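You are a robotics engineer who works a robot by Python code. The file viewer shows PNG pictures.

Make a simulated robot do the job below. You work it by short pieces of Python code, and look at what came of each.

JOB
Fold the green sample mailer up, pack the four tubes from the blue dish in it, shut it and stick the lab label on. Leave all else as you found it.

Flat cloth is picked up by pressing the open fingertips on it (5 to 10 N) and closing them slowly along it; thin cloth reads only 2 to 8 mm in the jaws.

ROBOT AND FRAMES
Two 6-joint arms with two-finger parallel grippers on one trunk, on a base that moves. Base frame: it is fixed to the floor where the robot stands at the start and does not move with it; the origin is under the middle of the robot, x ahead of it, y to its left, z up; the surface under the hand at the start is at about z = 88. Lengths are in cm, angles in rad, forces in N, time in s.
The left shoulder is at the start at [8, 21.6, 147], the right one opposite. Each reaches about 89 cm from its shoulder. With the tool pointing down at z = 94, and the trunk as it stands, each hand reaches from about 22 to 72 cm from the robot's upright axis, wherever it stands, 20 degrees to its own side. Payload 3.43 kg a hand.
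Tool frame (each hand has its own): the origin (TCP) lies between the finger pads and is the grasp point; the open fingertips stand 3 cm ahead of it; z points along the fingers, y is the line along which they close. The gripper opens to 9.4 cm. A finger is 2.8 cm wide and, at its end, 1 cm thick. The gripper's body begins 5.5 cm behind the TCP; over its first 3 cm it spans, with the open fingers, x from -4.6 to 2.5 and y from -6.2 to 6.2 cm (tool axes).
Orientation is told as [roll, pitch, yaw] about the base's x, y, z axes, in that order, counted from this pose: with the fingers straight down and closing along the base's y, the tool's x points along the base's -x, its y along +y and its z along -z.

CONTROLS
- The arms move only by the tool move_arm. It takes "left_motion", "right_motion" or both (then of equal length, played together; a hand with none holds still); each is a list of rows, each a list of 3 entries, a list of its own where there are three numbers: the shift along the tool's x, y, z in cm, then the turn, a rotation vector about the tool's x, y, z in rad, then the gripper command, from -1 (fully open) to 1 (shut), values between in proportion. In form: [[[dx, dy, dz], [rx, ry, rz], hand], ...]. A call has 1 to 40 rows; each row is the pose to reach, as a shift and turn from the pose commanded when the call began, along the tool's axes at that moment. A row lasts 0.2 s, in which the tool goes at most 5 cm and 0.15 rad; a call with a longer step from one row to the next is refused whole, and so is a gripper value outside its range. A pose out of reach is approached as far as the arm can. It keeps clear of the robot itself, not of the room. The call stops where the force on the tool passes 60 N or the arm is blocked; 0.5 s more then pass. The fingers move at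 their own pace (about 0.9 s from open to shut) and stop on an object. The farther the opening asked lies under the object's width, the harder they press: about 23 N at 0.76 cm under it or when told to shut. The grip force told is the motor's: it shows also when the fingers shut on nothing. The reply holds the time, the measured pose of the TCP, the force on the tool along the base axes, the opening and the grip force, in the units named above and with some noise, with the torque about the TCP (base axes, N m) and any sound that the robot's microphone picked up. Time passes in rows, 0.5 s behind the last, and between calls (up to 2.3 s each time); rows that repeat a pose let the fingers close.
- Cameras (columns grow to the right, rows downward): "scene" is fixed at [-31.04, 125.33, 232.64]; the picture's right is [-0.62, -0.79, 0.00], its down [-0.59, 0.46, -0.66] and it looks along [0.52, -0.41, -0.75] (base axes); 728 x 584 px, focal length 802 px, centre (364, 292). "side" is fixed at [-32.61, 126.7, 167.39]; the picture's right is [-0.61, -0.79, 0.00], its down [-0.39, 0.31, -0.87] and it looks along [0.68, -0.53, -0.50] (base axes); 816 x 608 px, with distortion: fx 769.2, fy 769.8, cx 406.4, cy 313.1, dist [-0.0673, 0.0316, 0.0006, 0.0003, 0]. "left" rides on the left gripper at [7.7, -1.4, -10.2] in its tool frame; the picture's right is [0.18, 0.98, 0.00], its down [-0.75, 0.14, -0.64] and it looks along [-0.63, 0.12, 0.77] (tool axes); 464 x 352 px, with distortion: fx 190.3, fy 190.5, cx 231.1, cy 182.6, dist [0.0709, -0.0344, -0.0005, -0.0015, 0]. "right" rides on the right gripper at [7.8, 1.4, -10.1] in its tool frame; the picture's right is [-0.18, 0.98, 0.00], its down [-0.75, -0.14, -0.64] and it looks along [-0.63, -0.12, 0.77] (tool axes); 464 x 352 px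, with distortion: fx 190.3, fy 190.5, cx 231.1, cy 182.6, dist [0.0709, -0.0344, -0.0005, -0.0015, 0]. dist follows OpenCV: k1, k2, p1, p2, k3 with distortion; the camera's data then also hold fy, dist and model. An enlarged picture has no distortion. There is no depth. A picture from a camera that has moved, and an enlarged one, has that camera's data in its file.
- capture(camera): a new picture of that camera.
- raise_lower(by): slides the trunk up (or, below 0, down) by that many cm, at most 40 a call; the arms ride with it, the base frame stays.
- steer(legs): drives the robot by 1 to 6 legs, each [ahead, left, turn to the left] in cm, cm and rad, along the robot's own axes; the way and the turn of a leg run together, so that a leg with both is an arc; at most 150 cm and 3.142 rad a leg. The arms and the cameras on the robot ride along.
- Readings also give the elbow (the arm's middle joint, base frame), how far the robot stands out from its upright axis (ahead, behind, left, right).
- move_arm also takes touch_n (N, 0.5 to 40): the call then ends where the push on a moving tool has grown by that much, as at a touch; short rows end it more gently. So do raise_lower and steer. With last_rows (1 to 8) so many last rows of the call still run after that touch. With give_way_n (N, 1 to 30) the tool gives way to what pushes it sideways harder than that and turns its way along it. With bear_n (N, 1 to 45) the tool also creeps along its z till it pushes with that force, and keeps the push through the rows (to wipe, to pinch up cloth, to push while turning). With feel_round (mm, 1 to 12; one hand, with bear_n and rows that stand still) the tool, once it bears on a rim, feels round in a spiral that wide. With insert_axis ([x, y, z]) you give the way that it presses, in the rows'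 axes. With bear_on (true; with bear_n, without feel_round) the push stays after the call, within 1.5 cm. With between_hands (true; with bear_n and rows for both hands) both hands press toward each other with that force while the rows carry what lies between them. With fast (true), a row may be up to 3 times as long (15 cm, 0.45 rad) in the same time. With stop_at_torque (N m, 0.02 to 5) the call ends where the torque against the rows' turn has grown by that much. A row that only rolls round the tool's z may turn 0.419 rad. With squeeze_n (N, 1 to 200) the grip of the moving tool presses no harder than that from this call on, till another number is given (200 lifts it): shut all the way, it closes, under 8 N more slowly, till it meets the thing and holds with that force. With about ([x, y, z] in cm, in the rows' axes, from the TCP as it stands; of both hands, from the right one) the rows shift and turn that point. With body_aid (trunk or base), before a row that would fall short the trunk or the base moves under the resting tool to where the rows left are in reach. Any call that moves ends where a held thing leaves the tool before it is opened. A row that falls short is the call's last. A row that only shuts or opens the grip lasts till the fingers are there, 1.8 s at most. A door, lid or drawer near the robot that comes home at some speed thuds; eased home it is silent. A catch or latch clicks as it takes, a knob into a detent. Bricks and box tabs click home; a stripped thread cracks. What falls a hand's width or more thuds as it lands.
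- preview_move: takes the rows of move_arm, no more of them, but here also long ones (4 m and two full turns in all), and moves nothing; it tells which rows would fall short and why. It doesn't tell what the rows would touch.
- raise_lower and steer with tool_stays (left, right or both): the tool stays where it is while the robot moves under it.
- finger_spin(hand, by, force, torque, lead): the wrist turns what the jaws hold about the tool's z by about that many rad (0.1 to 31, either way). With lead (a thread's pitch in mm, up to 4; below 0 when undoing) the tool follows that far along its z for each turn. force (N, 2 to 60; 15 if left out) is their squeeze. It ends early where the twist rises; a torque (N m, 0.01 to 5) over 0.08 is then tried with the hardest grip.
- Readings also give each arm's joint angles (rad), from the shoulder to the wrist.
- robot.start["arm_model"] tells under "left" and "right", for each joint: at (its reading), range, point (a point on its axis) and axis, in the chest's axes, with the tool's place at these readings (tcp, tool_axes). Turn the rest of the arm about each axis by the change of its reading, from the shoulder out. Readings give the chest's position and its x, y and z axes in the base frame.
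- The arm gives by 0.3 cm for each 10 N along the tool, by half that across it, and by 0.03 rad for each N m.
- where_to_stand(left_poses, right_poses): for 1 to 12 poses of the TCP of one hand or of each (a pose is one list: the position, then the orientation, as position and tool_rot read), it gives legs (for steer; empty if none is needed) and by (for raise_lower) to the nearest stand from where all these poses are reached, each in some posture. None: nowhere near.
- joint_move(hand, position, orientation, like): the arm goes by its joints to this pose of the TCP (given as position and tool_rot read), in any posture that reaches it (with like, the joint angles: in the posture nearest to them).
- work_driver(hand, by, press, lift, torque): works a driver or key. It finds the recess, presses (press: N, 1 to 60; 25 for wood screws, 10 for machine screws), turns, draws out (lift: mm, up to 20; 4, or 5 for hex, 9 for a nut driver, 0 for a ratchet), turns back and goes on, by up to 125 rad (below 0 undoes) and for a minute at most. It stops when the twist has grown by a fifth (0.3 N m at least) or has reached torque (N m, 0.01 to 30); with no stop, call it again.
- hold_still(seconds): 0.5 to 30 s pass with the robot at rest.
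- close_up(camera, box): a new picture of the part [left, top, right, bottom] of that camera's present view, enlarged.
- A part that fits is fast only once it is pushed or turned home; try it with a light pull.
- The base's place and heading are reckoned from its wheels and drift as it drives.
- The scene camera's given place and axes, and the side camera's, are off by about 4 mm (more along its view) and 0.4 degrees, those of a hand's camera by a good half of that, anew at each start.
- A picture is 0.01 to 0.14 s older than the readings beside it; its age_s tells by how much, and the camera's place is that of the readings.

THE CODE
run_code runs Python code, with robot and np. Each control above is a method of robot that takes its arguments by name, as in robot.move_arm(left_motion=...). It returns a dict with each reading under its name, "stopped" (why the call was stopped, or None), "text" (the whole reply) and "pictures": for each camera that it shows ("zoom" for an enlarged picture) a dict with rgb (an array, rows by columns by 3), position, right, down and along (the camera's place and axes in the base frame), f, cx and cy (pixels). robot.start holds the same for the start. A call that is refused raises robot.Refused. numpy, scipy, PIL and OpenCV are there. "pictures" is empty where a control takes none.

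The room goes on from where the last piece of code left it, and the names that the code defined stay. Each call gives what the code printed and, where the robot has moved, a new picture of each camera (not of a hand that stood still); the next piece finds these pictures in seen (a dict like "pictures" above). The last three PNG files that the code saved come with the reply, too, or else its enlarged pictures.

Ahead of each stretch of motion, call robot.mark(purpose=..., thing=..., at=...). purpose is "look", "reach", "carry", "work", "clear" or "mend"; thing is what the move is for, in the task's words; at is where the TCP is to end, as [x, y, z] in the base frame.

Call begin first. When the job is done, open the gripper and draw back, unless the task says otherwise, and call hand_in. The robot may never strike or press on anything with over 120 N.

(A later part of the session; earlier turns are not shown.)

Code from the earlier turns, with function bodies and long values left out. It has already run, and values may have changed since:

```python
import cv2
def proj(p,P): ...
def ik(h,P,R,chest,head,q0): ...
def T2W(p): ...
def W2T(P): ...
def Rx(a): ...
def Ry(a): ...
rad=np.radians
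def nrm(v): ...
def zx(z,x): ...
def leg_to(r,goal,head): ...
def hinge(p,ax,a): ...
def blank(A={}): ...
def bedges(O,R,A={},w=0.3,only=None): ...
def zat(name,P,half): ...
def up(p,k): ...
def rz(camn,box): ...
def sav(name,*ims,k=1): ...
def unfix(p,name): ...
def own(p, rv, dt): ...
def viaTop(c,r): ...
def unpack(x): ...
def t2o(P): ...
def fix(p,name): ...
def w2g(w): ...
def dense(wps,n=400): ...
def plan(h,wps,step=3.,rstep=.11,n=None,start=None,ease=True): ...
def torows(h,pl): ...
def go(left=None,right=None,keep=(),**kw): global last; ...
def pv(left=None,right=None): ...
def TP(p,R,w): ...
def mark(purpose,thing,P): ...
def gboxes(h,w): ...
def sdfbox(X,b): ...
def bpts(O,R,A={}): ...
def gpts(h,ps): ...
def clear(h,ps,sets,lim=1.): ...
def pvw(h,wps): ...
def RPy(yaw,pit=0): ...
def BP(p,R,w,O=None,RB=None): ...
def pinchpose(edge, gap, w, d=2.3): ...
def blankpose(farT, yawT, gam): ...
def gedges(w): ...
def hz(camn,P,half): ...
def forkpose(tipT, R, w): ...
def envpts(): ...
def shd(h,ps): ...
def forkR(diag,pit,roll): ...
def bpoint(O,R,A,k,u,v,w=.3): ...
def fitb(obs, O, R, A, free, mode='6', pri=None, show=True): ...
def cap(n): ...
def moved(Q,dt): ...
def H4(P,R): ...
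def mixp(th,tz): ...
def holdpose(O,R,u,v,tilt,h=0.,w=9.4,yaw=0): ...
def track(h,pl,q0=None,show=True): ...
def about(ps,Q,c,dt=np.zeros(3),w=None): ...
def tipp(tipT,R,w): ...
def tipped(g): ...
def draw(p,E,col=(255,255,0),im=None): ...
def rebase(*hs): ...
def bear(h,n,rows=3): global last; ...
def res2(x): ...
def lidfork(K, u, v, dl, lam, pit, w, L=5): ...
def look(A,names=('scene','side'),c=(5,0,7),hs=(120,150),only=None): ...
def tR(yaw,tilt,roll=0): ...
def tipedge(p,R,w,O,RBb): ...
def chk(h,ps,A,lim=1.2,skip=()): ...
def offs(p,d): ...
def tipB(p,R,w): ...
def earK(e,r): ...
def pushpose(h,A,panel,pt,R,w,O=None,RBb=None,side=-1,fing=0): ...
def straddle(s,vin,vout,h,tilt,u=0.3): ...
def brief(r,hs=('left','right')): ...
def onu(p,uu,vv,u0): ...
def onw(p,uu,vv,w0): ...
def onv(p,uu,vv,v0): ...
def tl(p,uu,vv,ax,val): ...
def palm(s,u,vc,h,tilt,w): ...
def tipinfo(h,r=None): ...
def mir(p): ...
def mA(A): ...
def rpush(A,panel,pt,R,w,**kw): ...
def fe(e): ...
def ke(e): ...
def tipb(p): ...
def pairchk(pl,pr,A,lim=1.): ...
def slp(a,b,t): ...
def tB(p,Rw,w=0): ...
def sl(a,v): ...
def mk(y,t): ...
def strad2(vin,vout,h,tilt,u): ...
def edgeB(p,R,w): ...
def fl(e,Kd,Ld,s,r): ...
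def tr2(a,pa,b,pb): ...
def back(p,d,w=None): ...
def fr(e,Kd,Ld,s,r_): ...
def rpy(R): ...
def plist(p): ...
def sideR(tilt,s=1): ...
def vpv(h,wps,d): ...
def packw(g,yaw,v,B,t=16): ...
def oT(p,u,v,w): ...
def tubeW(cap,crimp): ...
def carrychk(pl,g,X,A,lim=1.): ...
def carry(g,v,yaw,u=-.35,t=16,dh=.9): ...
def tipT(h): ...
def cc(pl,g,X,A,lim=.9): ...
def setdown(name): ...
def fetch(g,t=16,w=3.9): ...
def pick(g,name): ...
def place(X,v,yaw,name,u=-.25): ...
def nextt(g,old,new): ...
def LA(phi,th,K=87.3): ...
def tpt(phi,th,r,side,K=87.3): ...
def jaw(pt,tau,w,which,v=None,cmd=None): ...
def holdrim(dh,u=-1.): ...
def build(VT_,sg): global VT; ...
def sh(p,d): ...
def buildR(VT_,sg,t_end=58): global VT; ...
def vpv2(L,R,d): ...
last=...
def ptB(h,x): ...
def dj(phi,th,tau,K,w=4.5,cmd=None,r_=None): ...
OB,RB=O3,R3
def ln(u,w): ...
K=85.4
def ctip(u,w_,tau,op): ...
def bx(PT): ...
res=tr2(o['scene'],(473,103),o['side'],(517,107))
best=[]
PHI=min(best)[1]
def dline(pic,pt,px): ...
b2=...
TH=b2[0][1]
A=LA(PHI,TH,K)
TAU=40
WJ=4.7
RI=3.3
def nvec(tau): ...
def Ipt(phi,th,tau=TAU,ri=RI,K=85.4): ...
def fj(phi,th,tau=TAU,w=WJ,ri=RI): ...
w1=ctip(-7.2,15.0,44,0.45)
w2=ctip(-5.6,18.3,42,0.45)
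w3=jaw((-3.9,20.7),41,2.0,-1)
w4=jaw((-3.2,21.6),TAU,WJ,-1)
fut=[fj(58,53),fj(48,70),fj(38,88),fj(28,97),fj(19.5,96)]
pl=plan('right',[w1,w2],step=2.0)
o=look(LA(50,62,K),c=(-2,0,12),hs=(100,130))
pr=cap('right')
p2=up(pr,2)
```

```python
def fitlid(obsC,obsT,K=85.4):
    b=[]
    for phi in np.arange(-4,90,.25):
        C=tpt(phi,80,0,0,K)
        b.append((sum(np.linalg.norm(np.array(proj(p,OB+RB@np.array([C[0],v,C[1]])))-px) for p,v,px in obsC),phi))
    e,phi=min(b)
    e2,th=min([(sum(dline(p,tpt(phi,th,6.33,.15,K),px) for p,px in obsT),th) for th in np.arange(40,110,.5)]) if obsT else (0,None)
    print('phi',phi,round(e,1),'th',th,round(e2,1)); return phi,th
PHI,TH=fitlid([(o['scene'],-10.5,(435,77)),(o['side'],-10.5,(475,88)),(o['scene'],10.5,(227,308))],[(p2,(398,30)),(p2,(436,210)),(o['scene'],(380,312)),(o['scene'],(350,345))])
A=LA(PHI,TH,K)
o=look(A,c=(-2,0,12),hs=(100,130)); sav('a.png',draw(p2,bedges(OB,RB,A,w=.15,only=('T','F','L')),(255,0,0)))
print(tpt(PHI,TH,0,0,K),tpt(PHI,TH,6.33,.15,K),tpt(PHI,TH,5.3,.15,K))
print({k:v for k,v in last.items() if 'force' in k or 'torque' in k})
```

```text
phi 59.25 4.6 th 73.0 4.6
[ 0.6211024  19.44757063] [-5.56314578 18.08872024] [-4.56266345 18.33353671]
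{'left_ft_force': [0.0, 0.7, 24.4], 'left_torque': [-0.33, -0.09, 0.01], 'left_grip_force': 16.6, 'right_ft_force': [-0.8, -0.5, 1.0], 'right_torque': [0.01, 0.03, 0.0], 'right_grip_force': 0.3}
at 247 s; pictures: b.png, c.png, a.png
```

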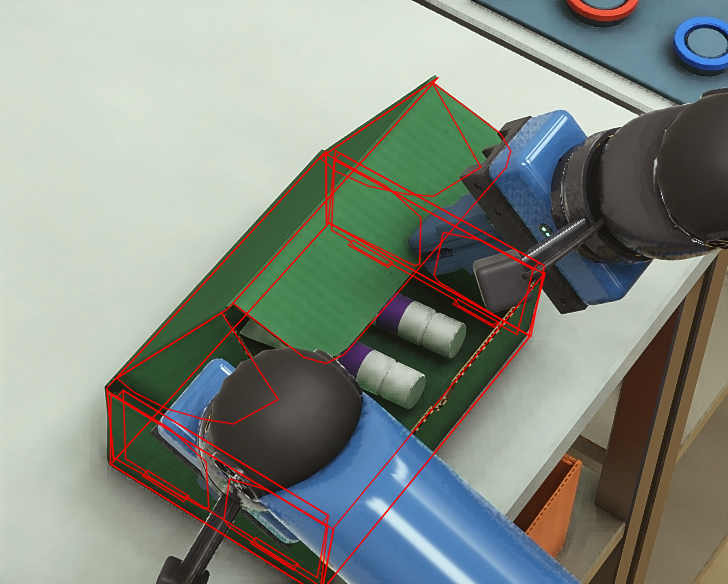

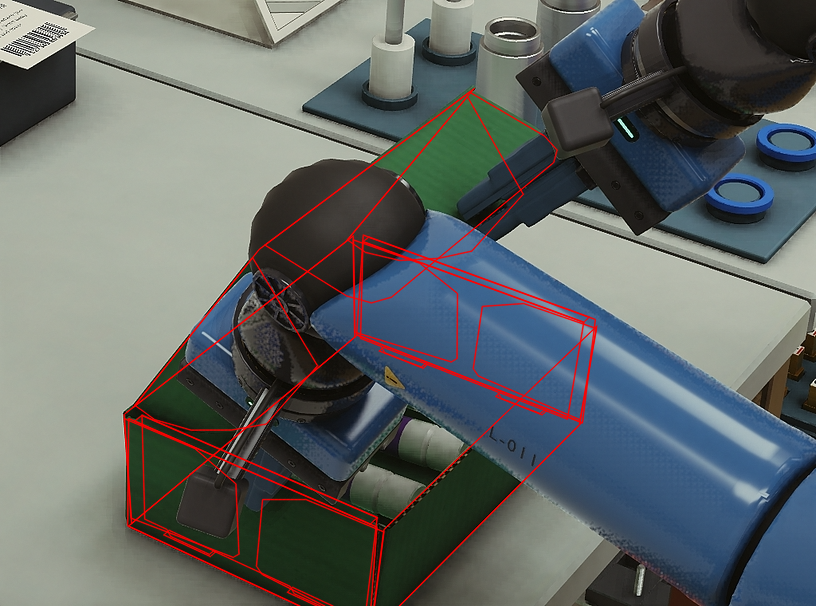

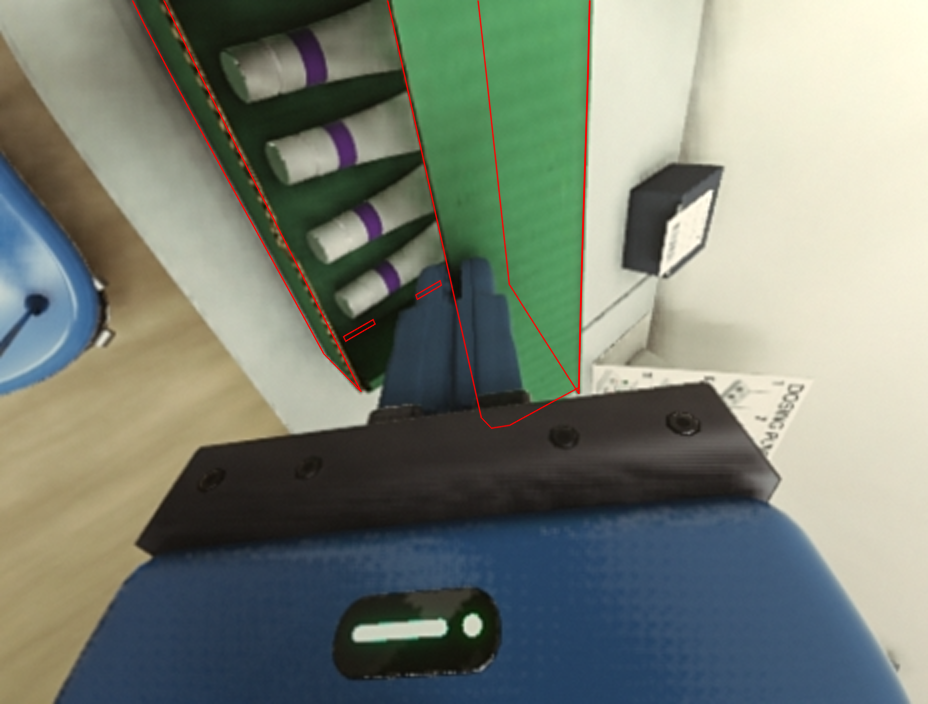

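```python
w1=jaw((-4.6,20.4),41,1.5,-1); w2=jaw((-2.3,22.5),TAU,WJ,-1)
pl=plan('right',[w1,w2],step=1.8)
pv(right=pl)
mark('mend','mailer lid and tuck flap',pl[-1][0])
r=go(right=pl,keep=('left',))
o=look(LA(64,58,K),c=(-2,0,14),hs=(100,130))
pr=cap('right'); p2=up(pr,2); sav('a.png',draw(p2,bedges(OB,RB,LA(64,58,K),w=.15,only=('T','F','L')),(255,0,0)))
print(ptB('right',[0,-r['right_width']/2,3]),ptB('right',[0,-r['right_width']/2-1,3]))
```

```text
6 rows: every row is in reach
right err 0.41 0.011
stopped: None
left T [11.19 13.26  9.81] z [ 0.35 -0.34 -0.87] F [-0.4  2.2 24.9] M [-0.35 -0.01  0.01] w 0.0 g 16.4 q [-0.124, -0.18, 0.0, 1.913, 0.297, -1.326, -1.504]
right T [11.09 -0.95 26.12] z [ 0.64 -0.01 -0.77] F [-0.2  0.2 -0.3] M [0.01 0.02 0.  ] w 4.68 g 0.0 q [-0.677, -0.049, 0.0, 2.253, -0.412, -1.63, 2.105]
[-1.96 -1.07 22.32] [-2.73 -1.07 21.68]
at 250 s; pictures: scene, right, side, b.png, c.png, a.png
```

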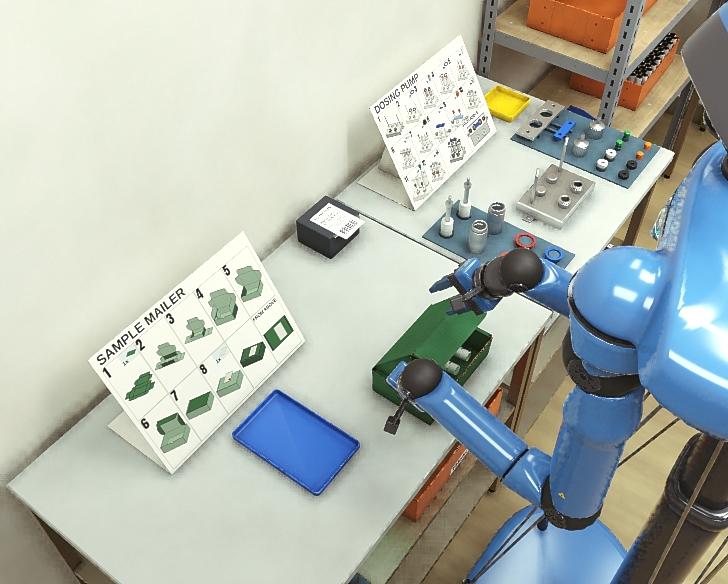

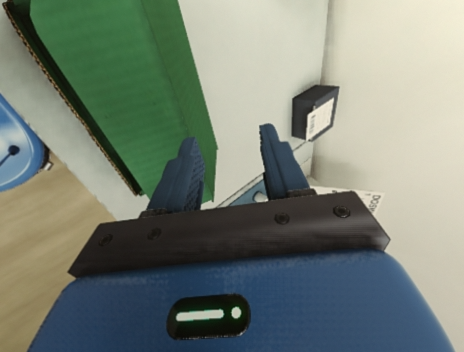

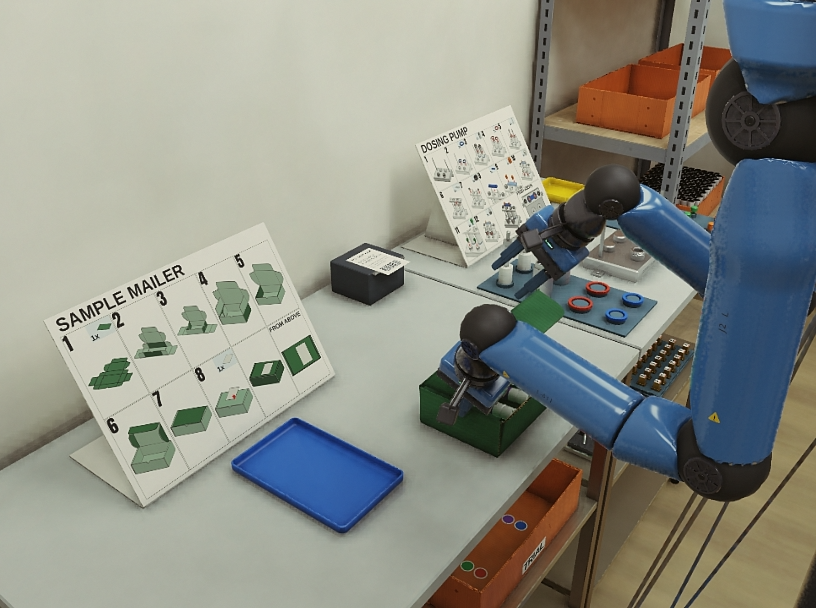

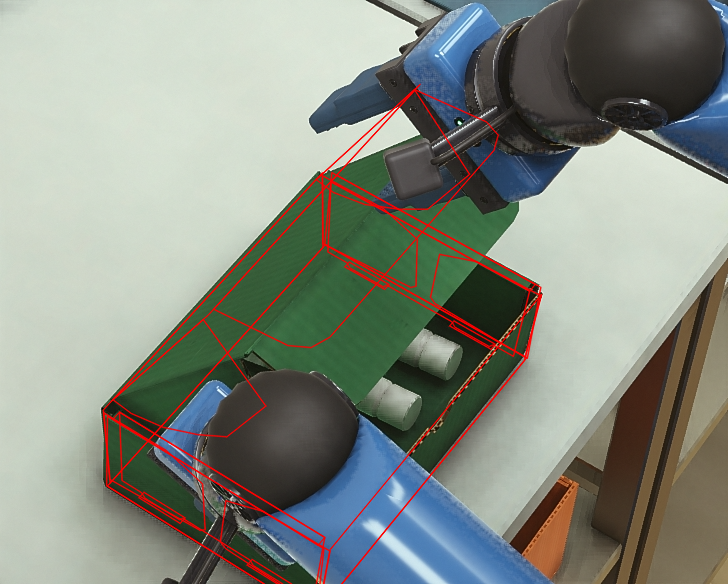

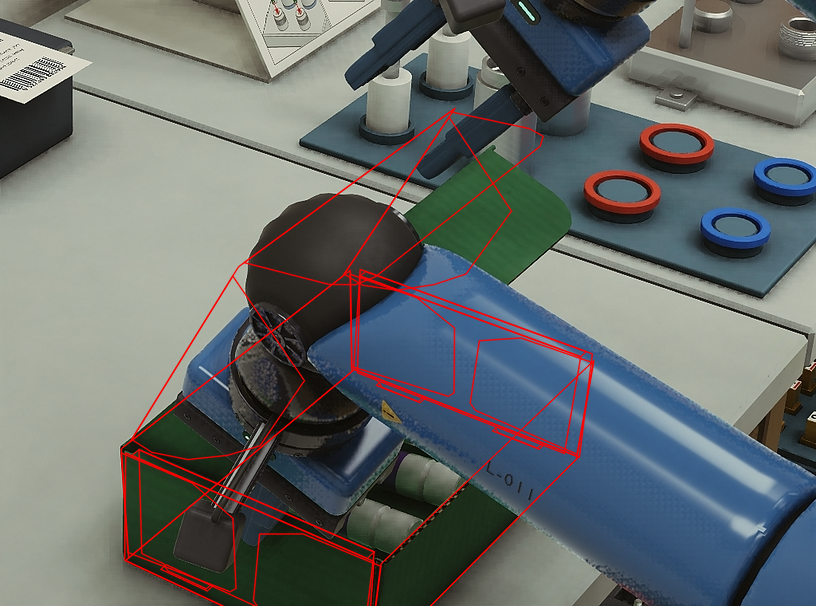

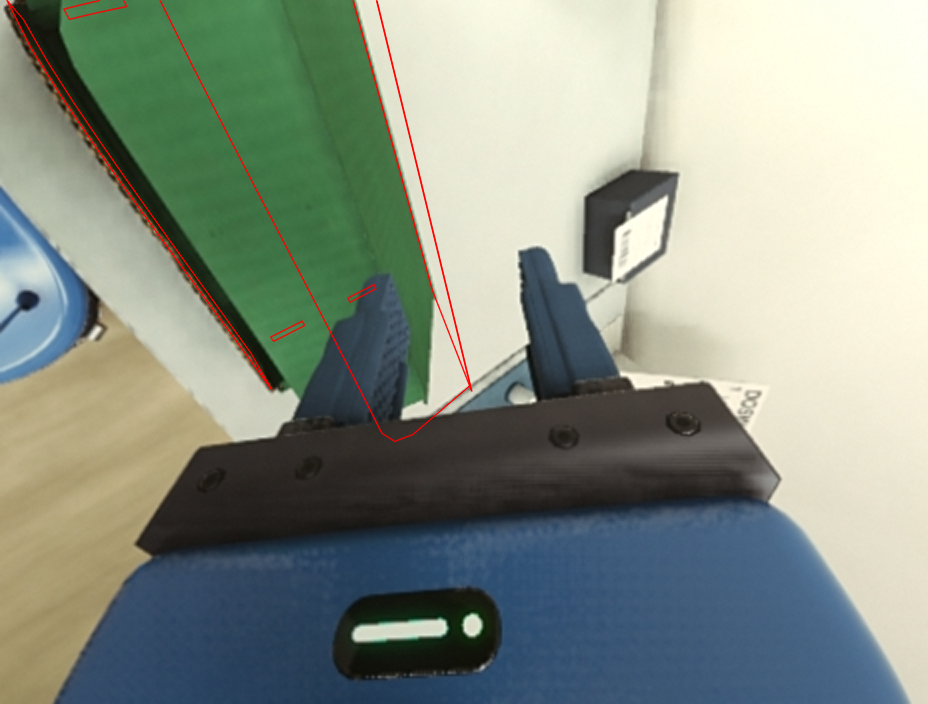

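```python
PHI,TH=fitlid([(o['side'],-10.5,(493,147)),(o['scene'],10.5,(245,353))],[(p2,(110,130)),(p2,(250,330)),(o['scene'],(440,310)),(o['scene'],(380,380)),(o['side'],(530,260))])
A=LA(PHI,TH,K)
o=look(A,c=(-2,0,14),hs=(100,130)); sav('a.png',draw(p2,bedges(OB,RB,A,w=.15,only=('T','F','L')),(255,0,0)))
print(tpt(PHI,TH,0,0,K),tpt(PHI,TH,6.33,.15,K),tpt(PHI,TH,4.3,.15,K))
```

```text
phi 52.25 2.3 th 68.5 5.8
[-0.83624296 18.45529949] [-6.95533289 16.82798931] [-5.00643168 17.39604221]
at 250 s; pictures: b.png, c.png, a.png
```

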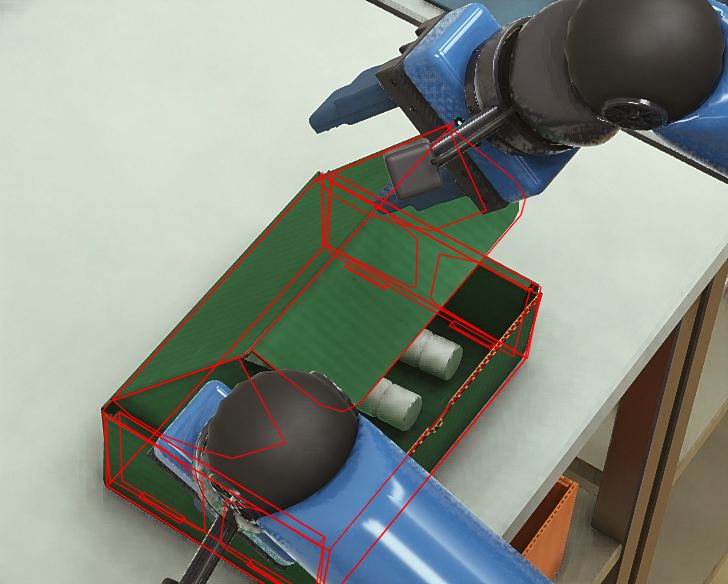

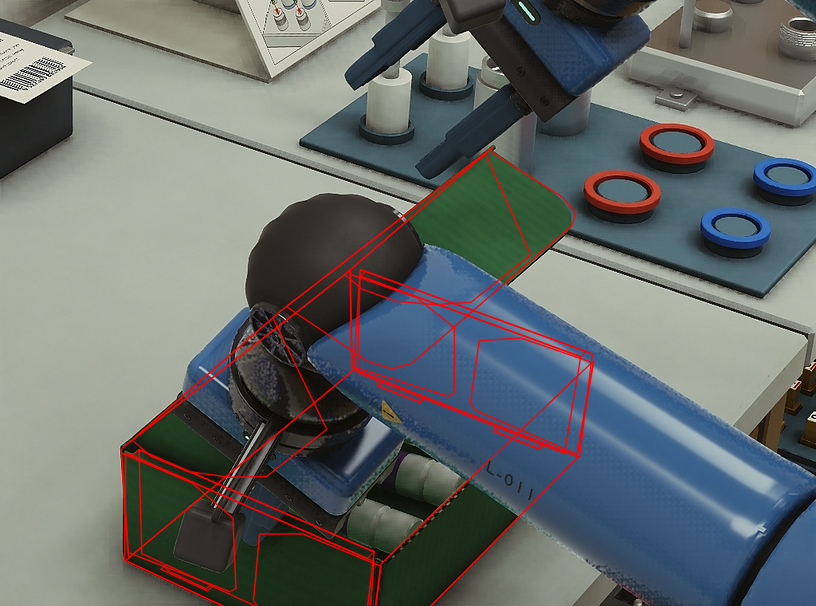

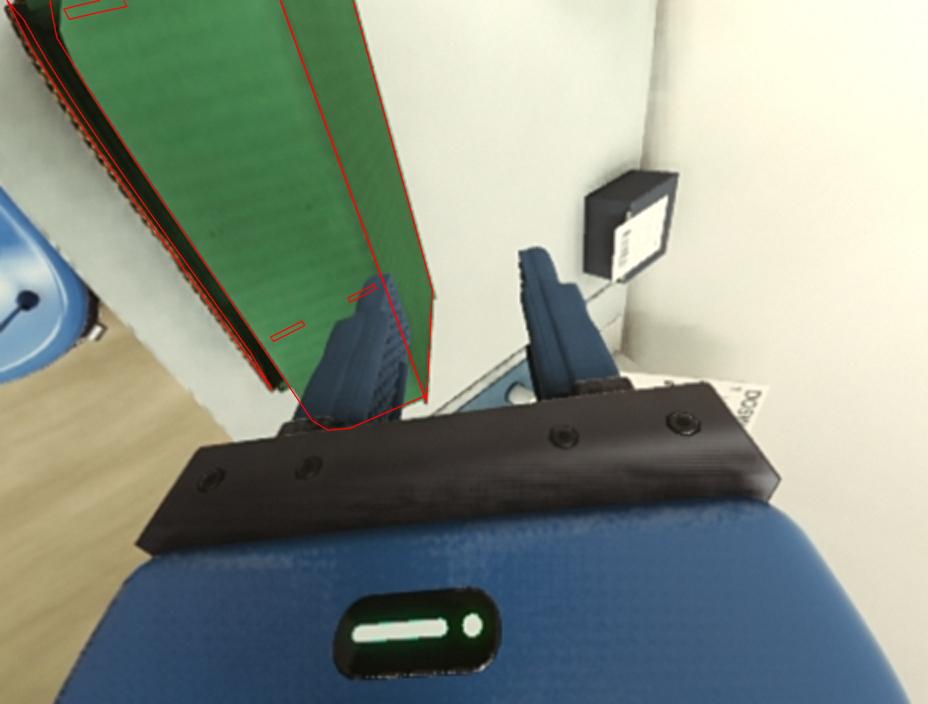

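```python
seq=[(52.25,68.5),(45,74),(38,82),(33,90),(28,96)]
wps=[jaw(Ipt(52.25,68.5)+np.array([-.1,1.0]),TAU,WJ,-1)]+[fj(p,t) for p,t in seq]
for (p,t),w_ in zip(seq,wps[1:]): print(p,Ipt(p,t).round(2),tpt(p,t,6.33,0,K).round(2),chk('right',w_,LA(p,t,K),lim=1.0))
pl=plan('right',wps[:1],step=2.2,ease=False)+plan('right',wps[1:],step=1.2,start=wps[0])
pv(right=pl)
mark('work','mailer lid and tuck flap',pl[-1][0])
r=go(right=pl,keep=('left',))
Im=ptB('right',[0,-r['right_width']/2,3]); print('I',Im,'up',ptB('right',[0,r['right_width']/2,3]),'want',Ipt(28,96))
A=LA(28,96,K); o=look(A,c=(-3,0,9),hs=(100,130))
pr=cap('right'); p2=up(pr,2); sav('a.png',draw(p2,bedges(OB,RB,A,w=.15,only=('T','F','L')),(255,0,0)))
```

```text
52.25 [-4.25 18.09] [-6.91 16.68] ['T/tipM:0.1']
45 [-5.3  15.98] [-7.74 14.18] ['T/tipM:0.1']
38 [-5.89 13.78] [-7.93 11.53] ['T/tipM:0.1']
33 [-6.07 12.24] [-7.55  9.59] ['T/tipM:0.1']
28 [-6.17 10.83] [-7.12  7.95] ['L/tipP:0.9', 'T/tipM:0.2']
11 rows: every row is in reach
right err 0.13 0.003
stopped: None
left T [11.18 13.26  9.82] z [ 0.35 -0.33 -0.88] F [ 0.8  2.1 23.1] M [-0.35 -0.04  0.  ] w 0.0 g 15.9 q [-0.124, -0.18, 0.0, 1.913, 0.297, -1.325, -1.504]
right T [ 6.75 -1.   14.62] z [ 0.64 -0.01 -0.77] F [-2.7  0.   2.2] M [ 0.04  0.14 -0.04] w 4.71 g 1.1 q [-0.777, -0.251, 0.0, 2.059, -0.48, -1.306, 2.351]
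I [-6.29 -1.18 10.81] up [-2.68 -1.17 13.83] want [-6.1672272  10.83212602]
at 252 s; pictures: scene, right, side, b.png, c.png, a.png
```

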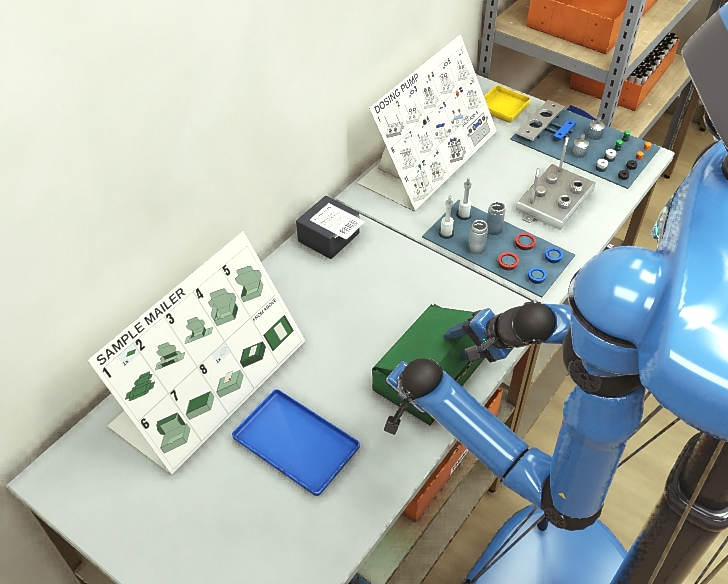

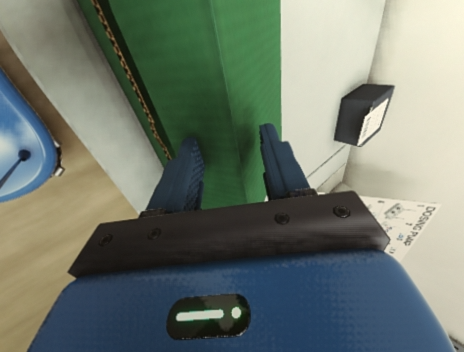

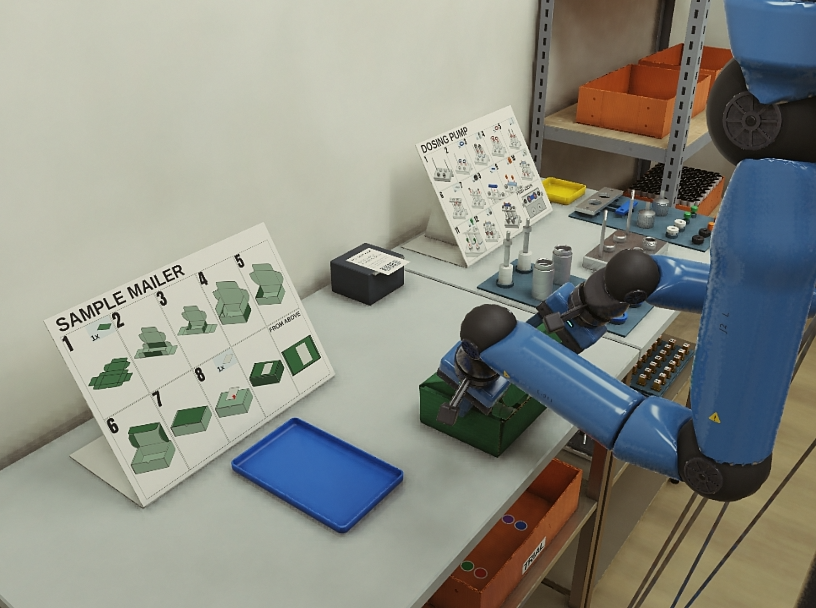

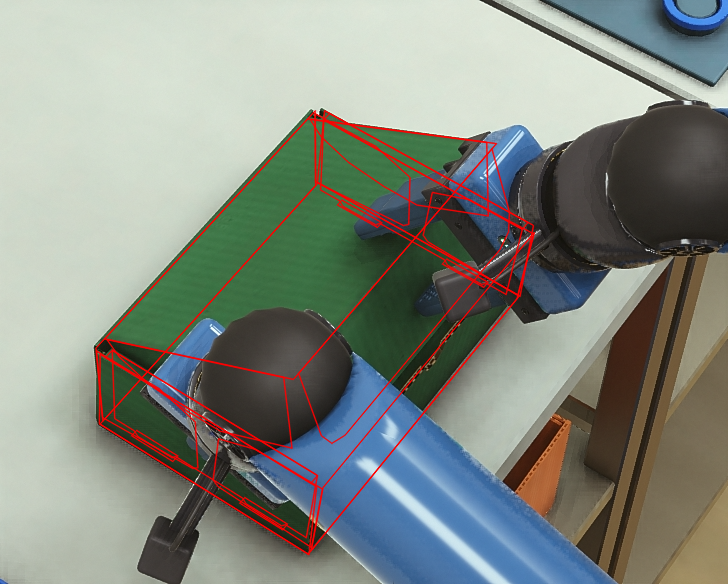

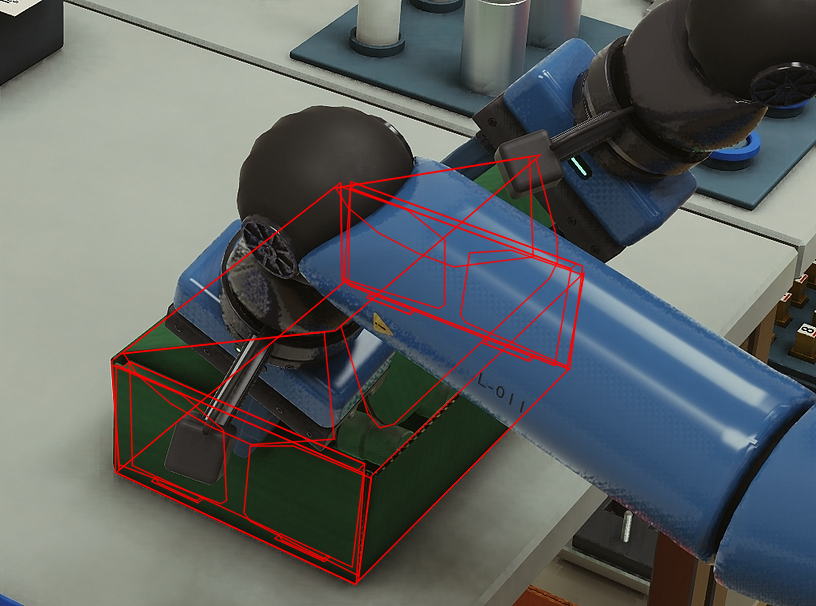

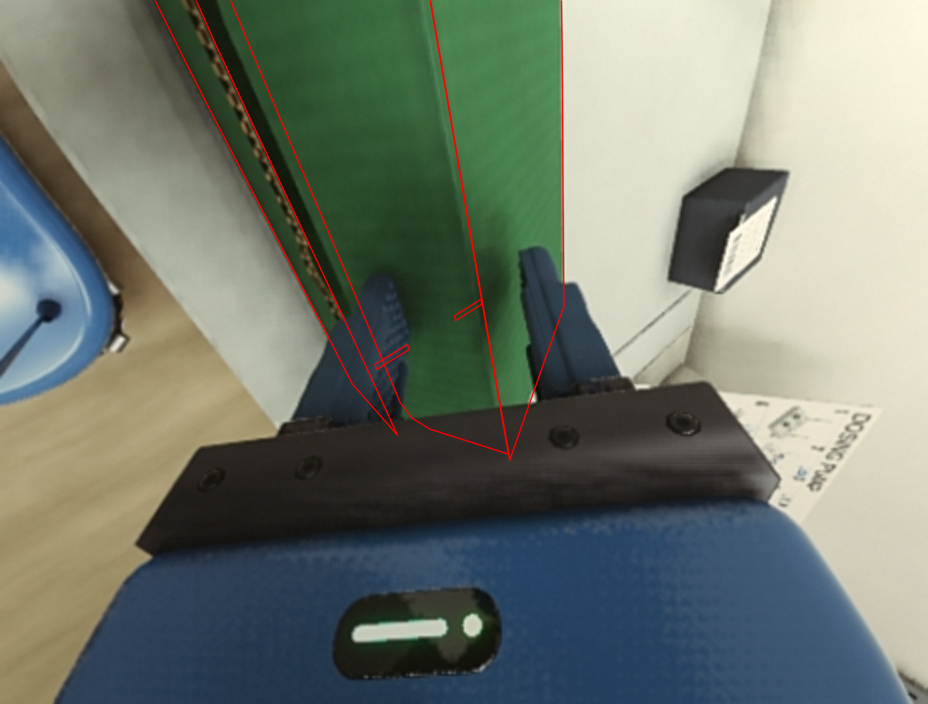

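```python
z=fix(robot.close_up(camera='right',box=[70,0,270,152])['pictures']['zoom'],'right'); print(z['rgb'].shape)
im=z['rgb'].astype(float); im=np.clip((im/255)**.6*255*1.1,0,255).astype('uint8')
zz=dict(z); zz['rgb']=im
def lines(pic,pts,col):
    img=pic['rgb'].copy()
    for pt in pts:
        a=np.array([proj(pic,OB+RB@np.array([pt[0],v,pt[1]])) for v in np.linspace(-9,9,37)])
        for q in a: cv2.circle(img,(int(round(q[0])),int(round(q[1]))),1,col,-1)
    q=dict(pic); q['rgb']=img; return q
q=lines(zz,[tpt(28,t,6.33,.15,K) for t in (90,96)],(255,0,0)); q=lines(q,[(-7.6,6.95),(-7.9,6.95)],(0,255,255)); q=lines(q,[tpt(28,96,0,0,K)],(255,255,0))
sav('a.png',zz,q)
```

```text
(354, 464, 3)
at 252 s; pictures: a.png
```

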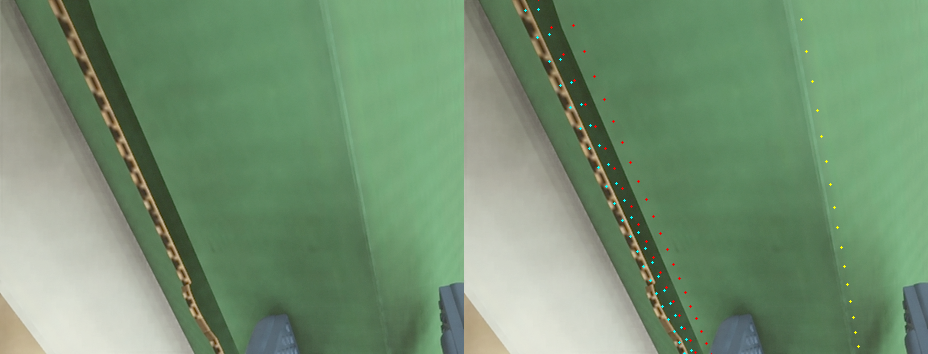

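```python
seq=[(27,99.5,39.5),(24,100,38),(21,99,36.5),(17.5,97,35)]
wps=[fj(p,t,ta) for p,t,ta in seq]
for (p,t,ta),w_ in zip(seq,wps): print(p,Ipt(p,t,ta).round(2),(Ipt(p,t,ta)+WJ*nvec(ta)).round(2),chk('right',w_,LA(p,t-3,K),lim=1.0))
pl=plan('right',wps,step=0.7)
U=Ipt(17.5,97,35)+WJ*nvec(35)
nx=[jaw((-4.3,10.9),35,WJ,1),jaw((-4.55,9.3),35,WJ,1),jaw((-4.7,7.2),35,WJ,1)]
for w_ in nx: print(chk('right',w_,LA(0,85,K),lim=1.0,skip=('L','T')))
pv(right=pl+plan('right',nx,start=wps[-1]))
mark('work','mailer lid and tuck flap',pl[-1][0])
r=go(right=pl,keep=('left',),touch_n=12)
Im=ptB('right',[0,-r['right_width']/2,3]); print('I',Im,'up',ptB('right',[0,r['right_width']/2,3]))
A=LA(17.5,94,K); o=look(A,c=(-3,0,9),hs=(100,130))
pr=cap('right'); p2=up(pr,2); sav('a.png',draw(p2,bedges(OB,RB,A,w=.15,only=('T','F','L')),(255,0,0)))
```

```text
27 [-6.05 10.51] [-2.42 13.5 ] ['L/tipP:0.9', 'T/tipM:0.0']
24 [-6.18  9.76] [-2.48 12.65] ['L/tipP:0.7', 'T/tipM:0.0']
21 [-6.36  9.03] [-2.58 11.82] ['L/tipP:0.6', 'T/tipM:0.1']
17.5 [-6.57  8.17] [-2.72 10.87] ['F/tipM:0.6', 'L/tipP:0.3', 'T/tipM:0.1']
[]
['F/tipM:0.6']
['F/tipM:0.8']
10 rows: every row is in reach
right err 0.13 0.005
stopped: None
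left T [11.19 13.26  9.82] z [ 0.35 -0.33 -0.88] F [ 0.1  1.9 23.3] M [-0.35 -0.01  0.  ] w 0.0 g 16.5 q [-0.124, -0.18, 0.0, 1.913, 0.297, -1.325, -1.504]
right T [ 6.82 -0.91 11.85] z [ 0.57 -0.01 -0.82] F [-2.9 -0.1  0.5] M [-0.03  0.12  0.  ] w 4.71 g 0.8 q [-0.745, -0.225, 0.0, 1.983, -0.415, -1.311, 2.328]
I [-6.55 -1.1   8.04] up [-2.69 -1.08 10.74]
at 254 s; pictures: scene, right, side, b.png, c.png, a.png
```

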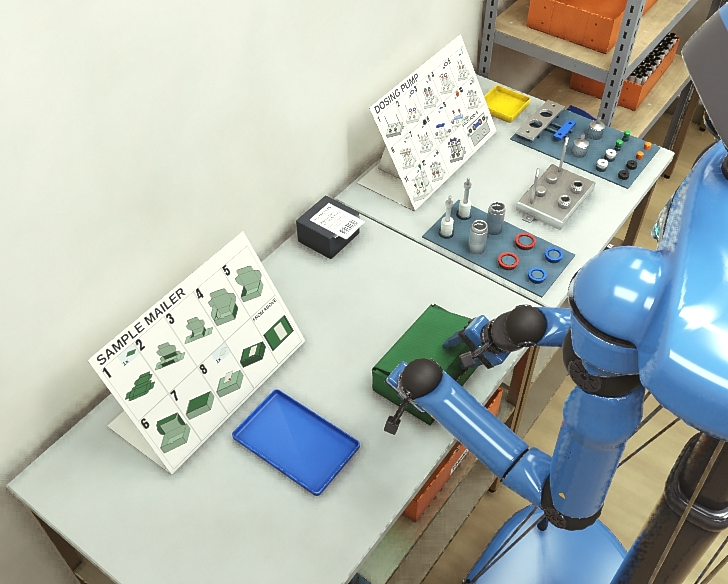

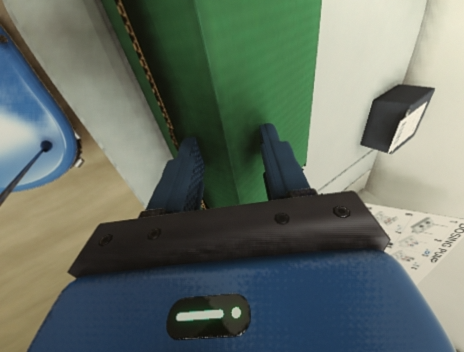

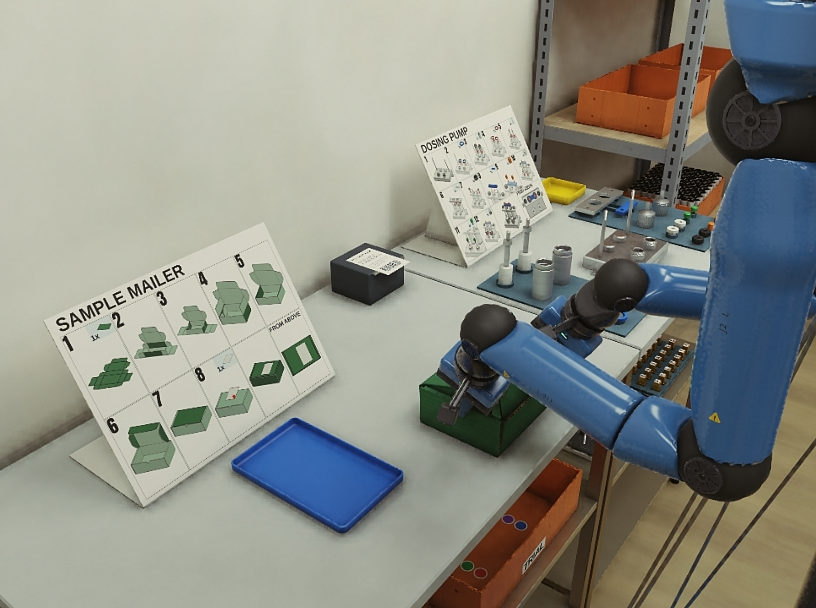

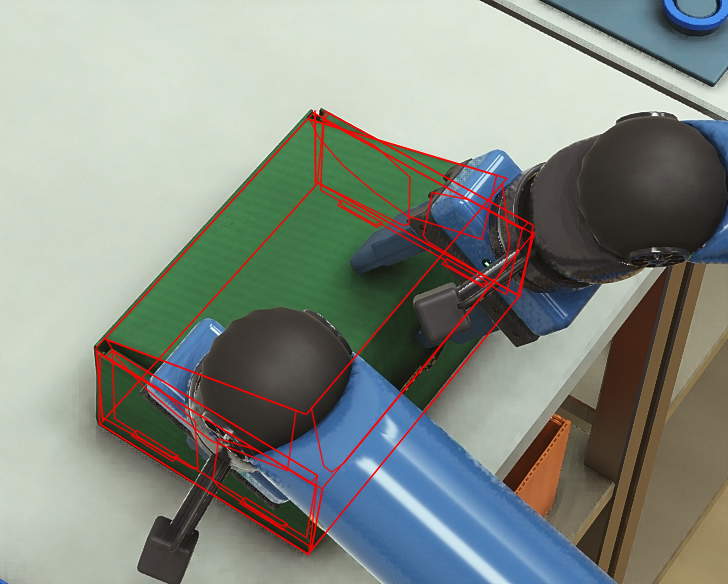

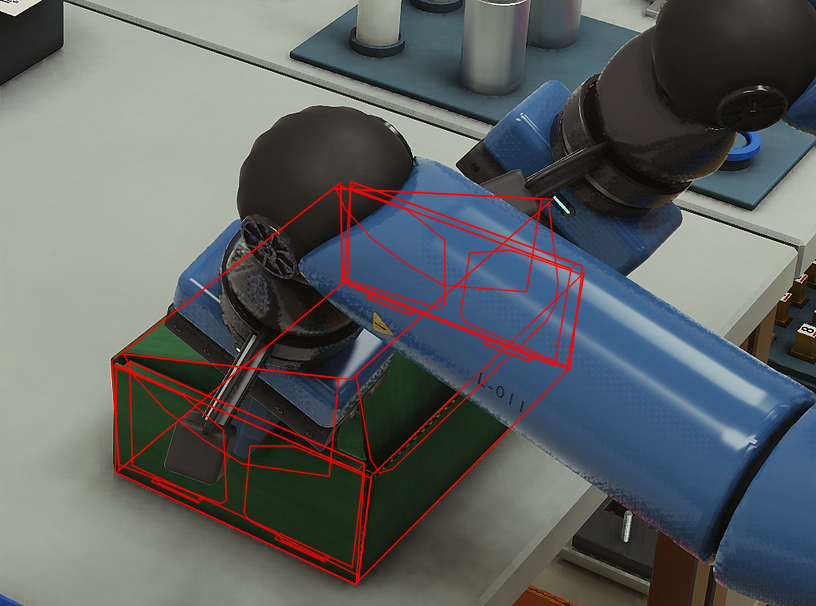

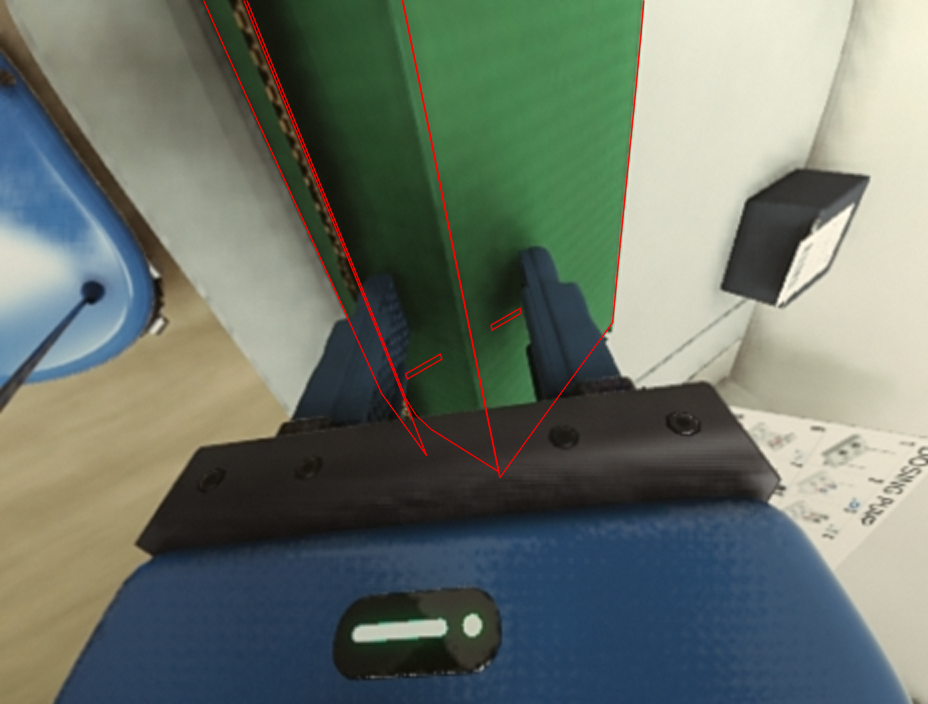

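```python
nx=[jaw((-4.3,10.85),35,WJ,1),jaw((-4.55,9.3),35,WJ,1),jaw((-4.7,7.2),35,WJ,1)]
pl=plan('right',nx,step=0.8)
mark('work','mailer lid',pl[-1][0])
r=go(right=pl,keep=('left',),touch_n=12)
print('I',ptB('right',[0,-r['right_width']/2,3]),'up',ptB('right',[0,r['right_width']/2,3]))
A=LA(0,84,K); o=look(A,c=(-3,0,7),hs=(100,130))
pr=cap('right'); p2=up(pr,2); sav('a.png',draw(p2,bedges(OB,RB,A,w=.15,only=('T','F','L')),(255,0,0)))
```

```text
right err 0.3 0.006
stopped: None
left T [11.19 13.27  9.81] z [ 0.35 -0.33 -0.87] F [ 0.   1.6 23.9] M [-0.4   0.01 -0.01] w 0.0 g 16.2 q [-0.124, -0.18, 0.0, 1.913, 0.297, -1.325, -1.504]
right T [ 4.79 -1.05  8.05] z [ 0.58 -0.01 -0.82] F [-0.2 -0.2  1.5] M [ 0.04 -0.04  0.04] w 4.69 g 0.6 q [-0.799, -0.269, 0.0, 1.902, -0.457, -1.213, 2.435]
I [-8.55 -1.24  4.25] up [-4.72 -1.23  6.96]
at 256 s; pictures: scene, right, side, b.png, c.png, a.png
```

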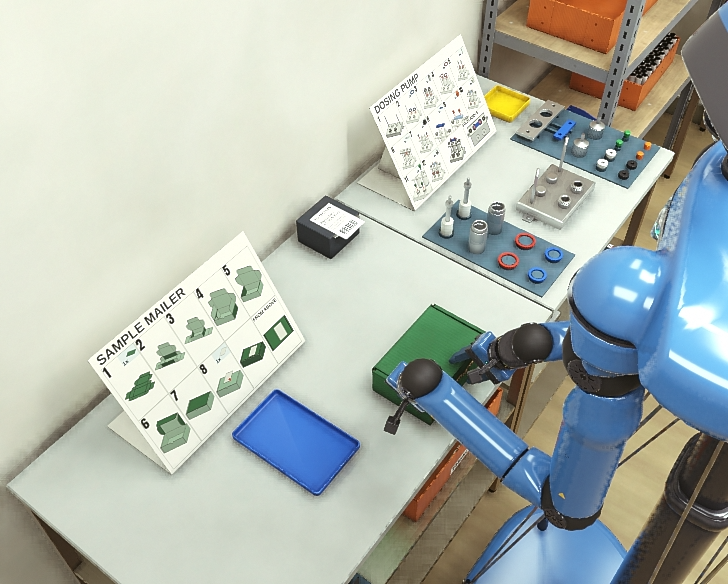

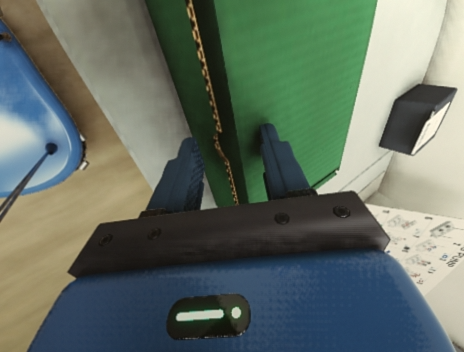

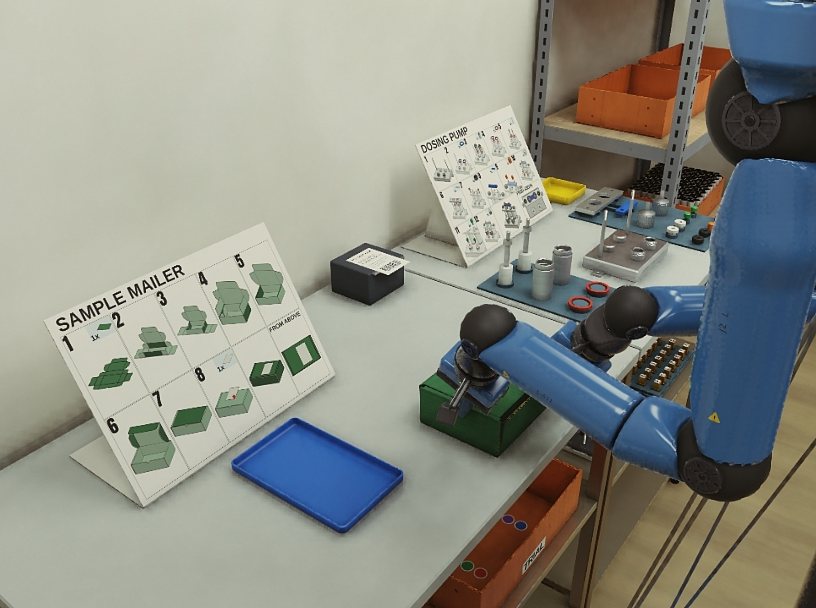

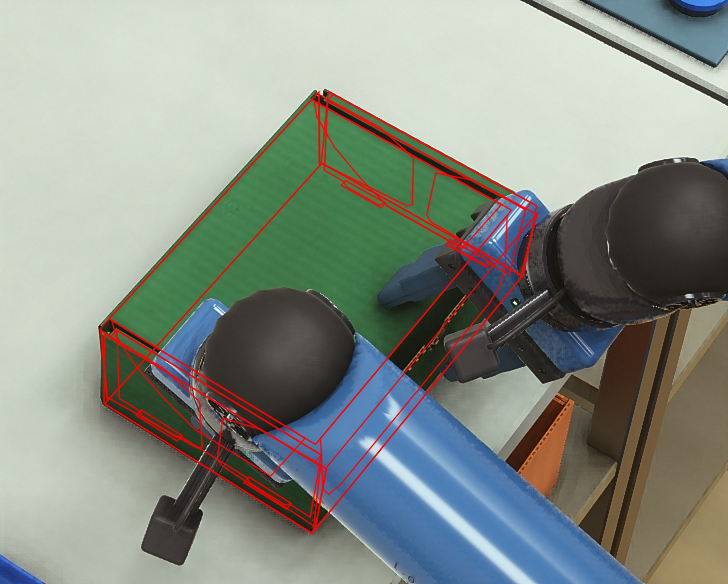

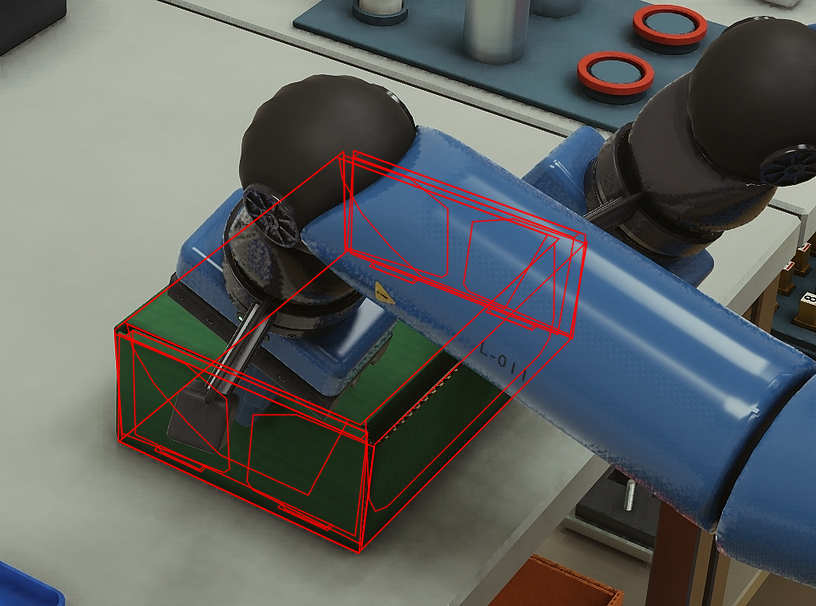

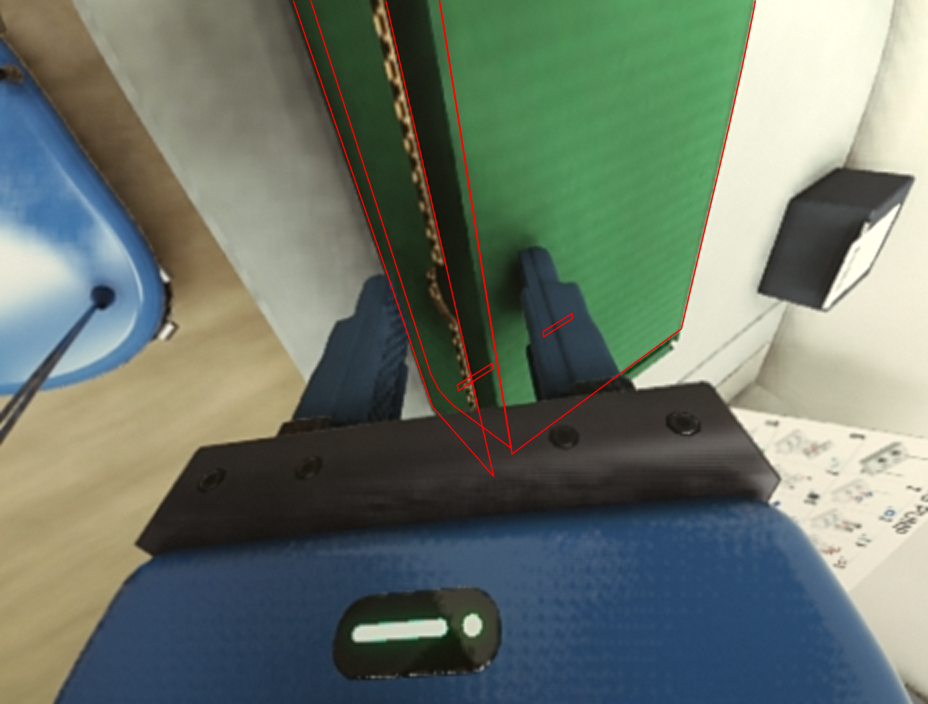

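```python
pl=plan('right',[jaw((-4.7,6.55),35,WJ,1)],n=3,ease=False); pl+=[pl[-1]]*3
mark('work','mailer lid',pl[-1][0])
r=go(right=pl,keep=('left','right'))
print('up',ptB('right',[0,r['right_width']/2,3]))
print(r['text'])
```

```text
right err 0.28 0.012
stopped: None
left T [11.18 13.26  9.81] z [ 0.35 -0.33 -0.87] F [ 0.7  2.3 24.2] M [-0.34 -0.05 -0.04] w 0.0 g 16.2 q [-0.124, -0.18, 0.0, 1.913, 0.297, -1.323, -1.504]
right T [ 4.75 -0.98  7.93] z [ 0.58 -0.   -0.81] F [-0.5 -0.5  7.3] M [ 0.   -0.26  0.01] w 4.75 g 2.3 q [-0.801, -0.271, 0.0, 1.892, -0.463, -1.197, 2.445]
  > left_mean force: [0.19, 2.07, 23.57]
  > right_mean force: [-0.67, -0.54, 7.33]
up [-4.72 -1.16  6.88]
clock: 257.7
left_position: [36.88, 61.15, 97.74]
left_tool_rot: [0.401, -0.317, -1.422]
left_ft_force: [0.1, 2.4, 24.2]
left_mean force: [0.19, 2.07, 23.57]
left_torque: [-0.31, -0.14, -0.04]
left_width: 0.0
left_grip_force: 16.2
left_joint angles: [-0.124, -0.18, 0.0, 1.913, 0.297, -1.323, -1.504]
left_elbow: [-3.38, 61.44, 114.2]
right_position: [34.51, 45.71, 95.86]
right_tool_rot: [0.623, 0.001, -1.307]
right_ft_force: [-0.3, -0.6, 7.3]
right_mean force: [-0.67, -0.54, 7.33]
right_torque: [0.07, -0.25, 0.01]
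right_width: 4.75
right_grip_force: 2.3
right_joint angles: [-0.801, -0.271, 0.0, 1.892, -0.463, -1.197, 2.445]
right_elbow: [7.31, 14.92, 114.55]
right joints allow a turn about the tool's z of: [0.524, -5.411]
trunk travel left (down, up): [-83.5, 0.5]
robot x, y, heading: [-2.75, 38.89, 0.262]
stands out: [46.7, 37.7, 37.7, 35.8]
chest position: [-2.91, 38.91, 150.39]
chest axes: [[0.9664, 0.2571, 0.0024], [-0.2571, 0.9664, 0.0001], [-0.0023, -0.0008, 1.0]]
at 258 s; pictures: scene, side
```

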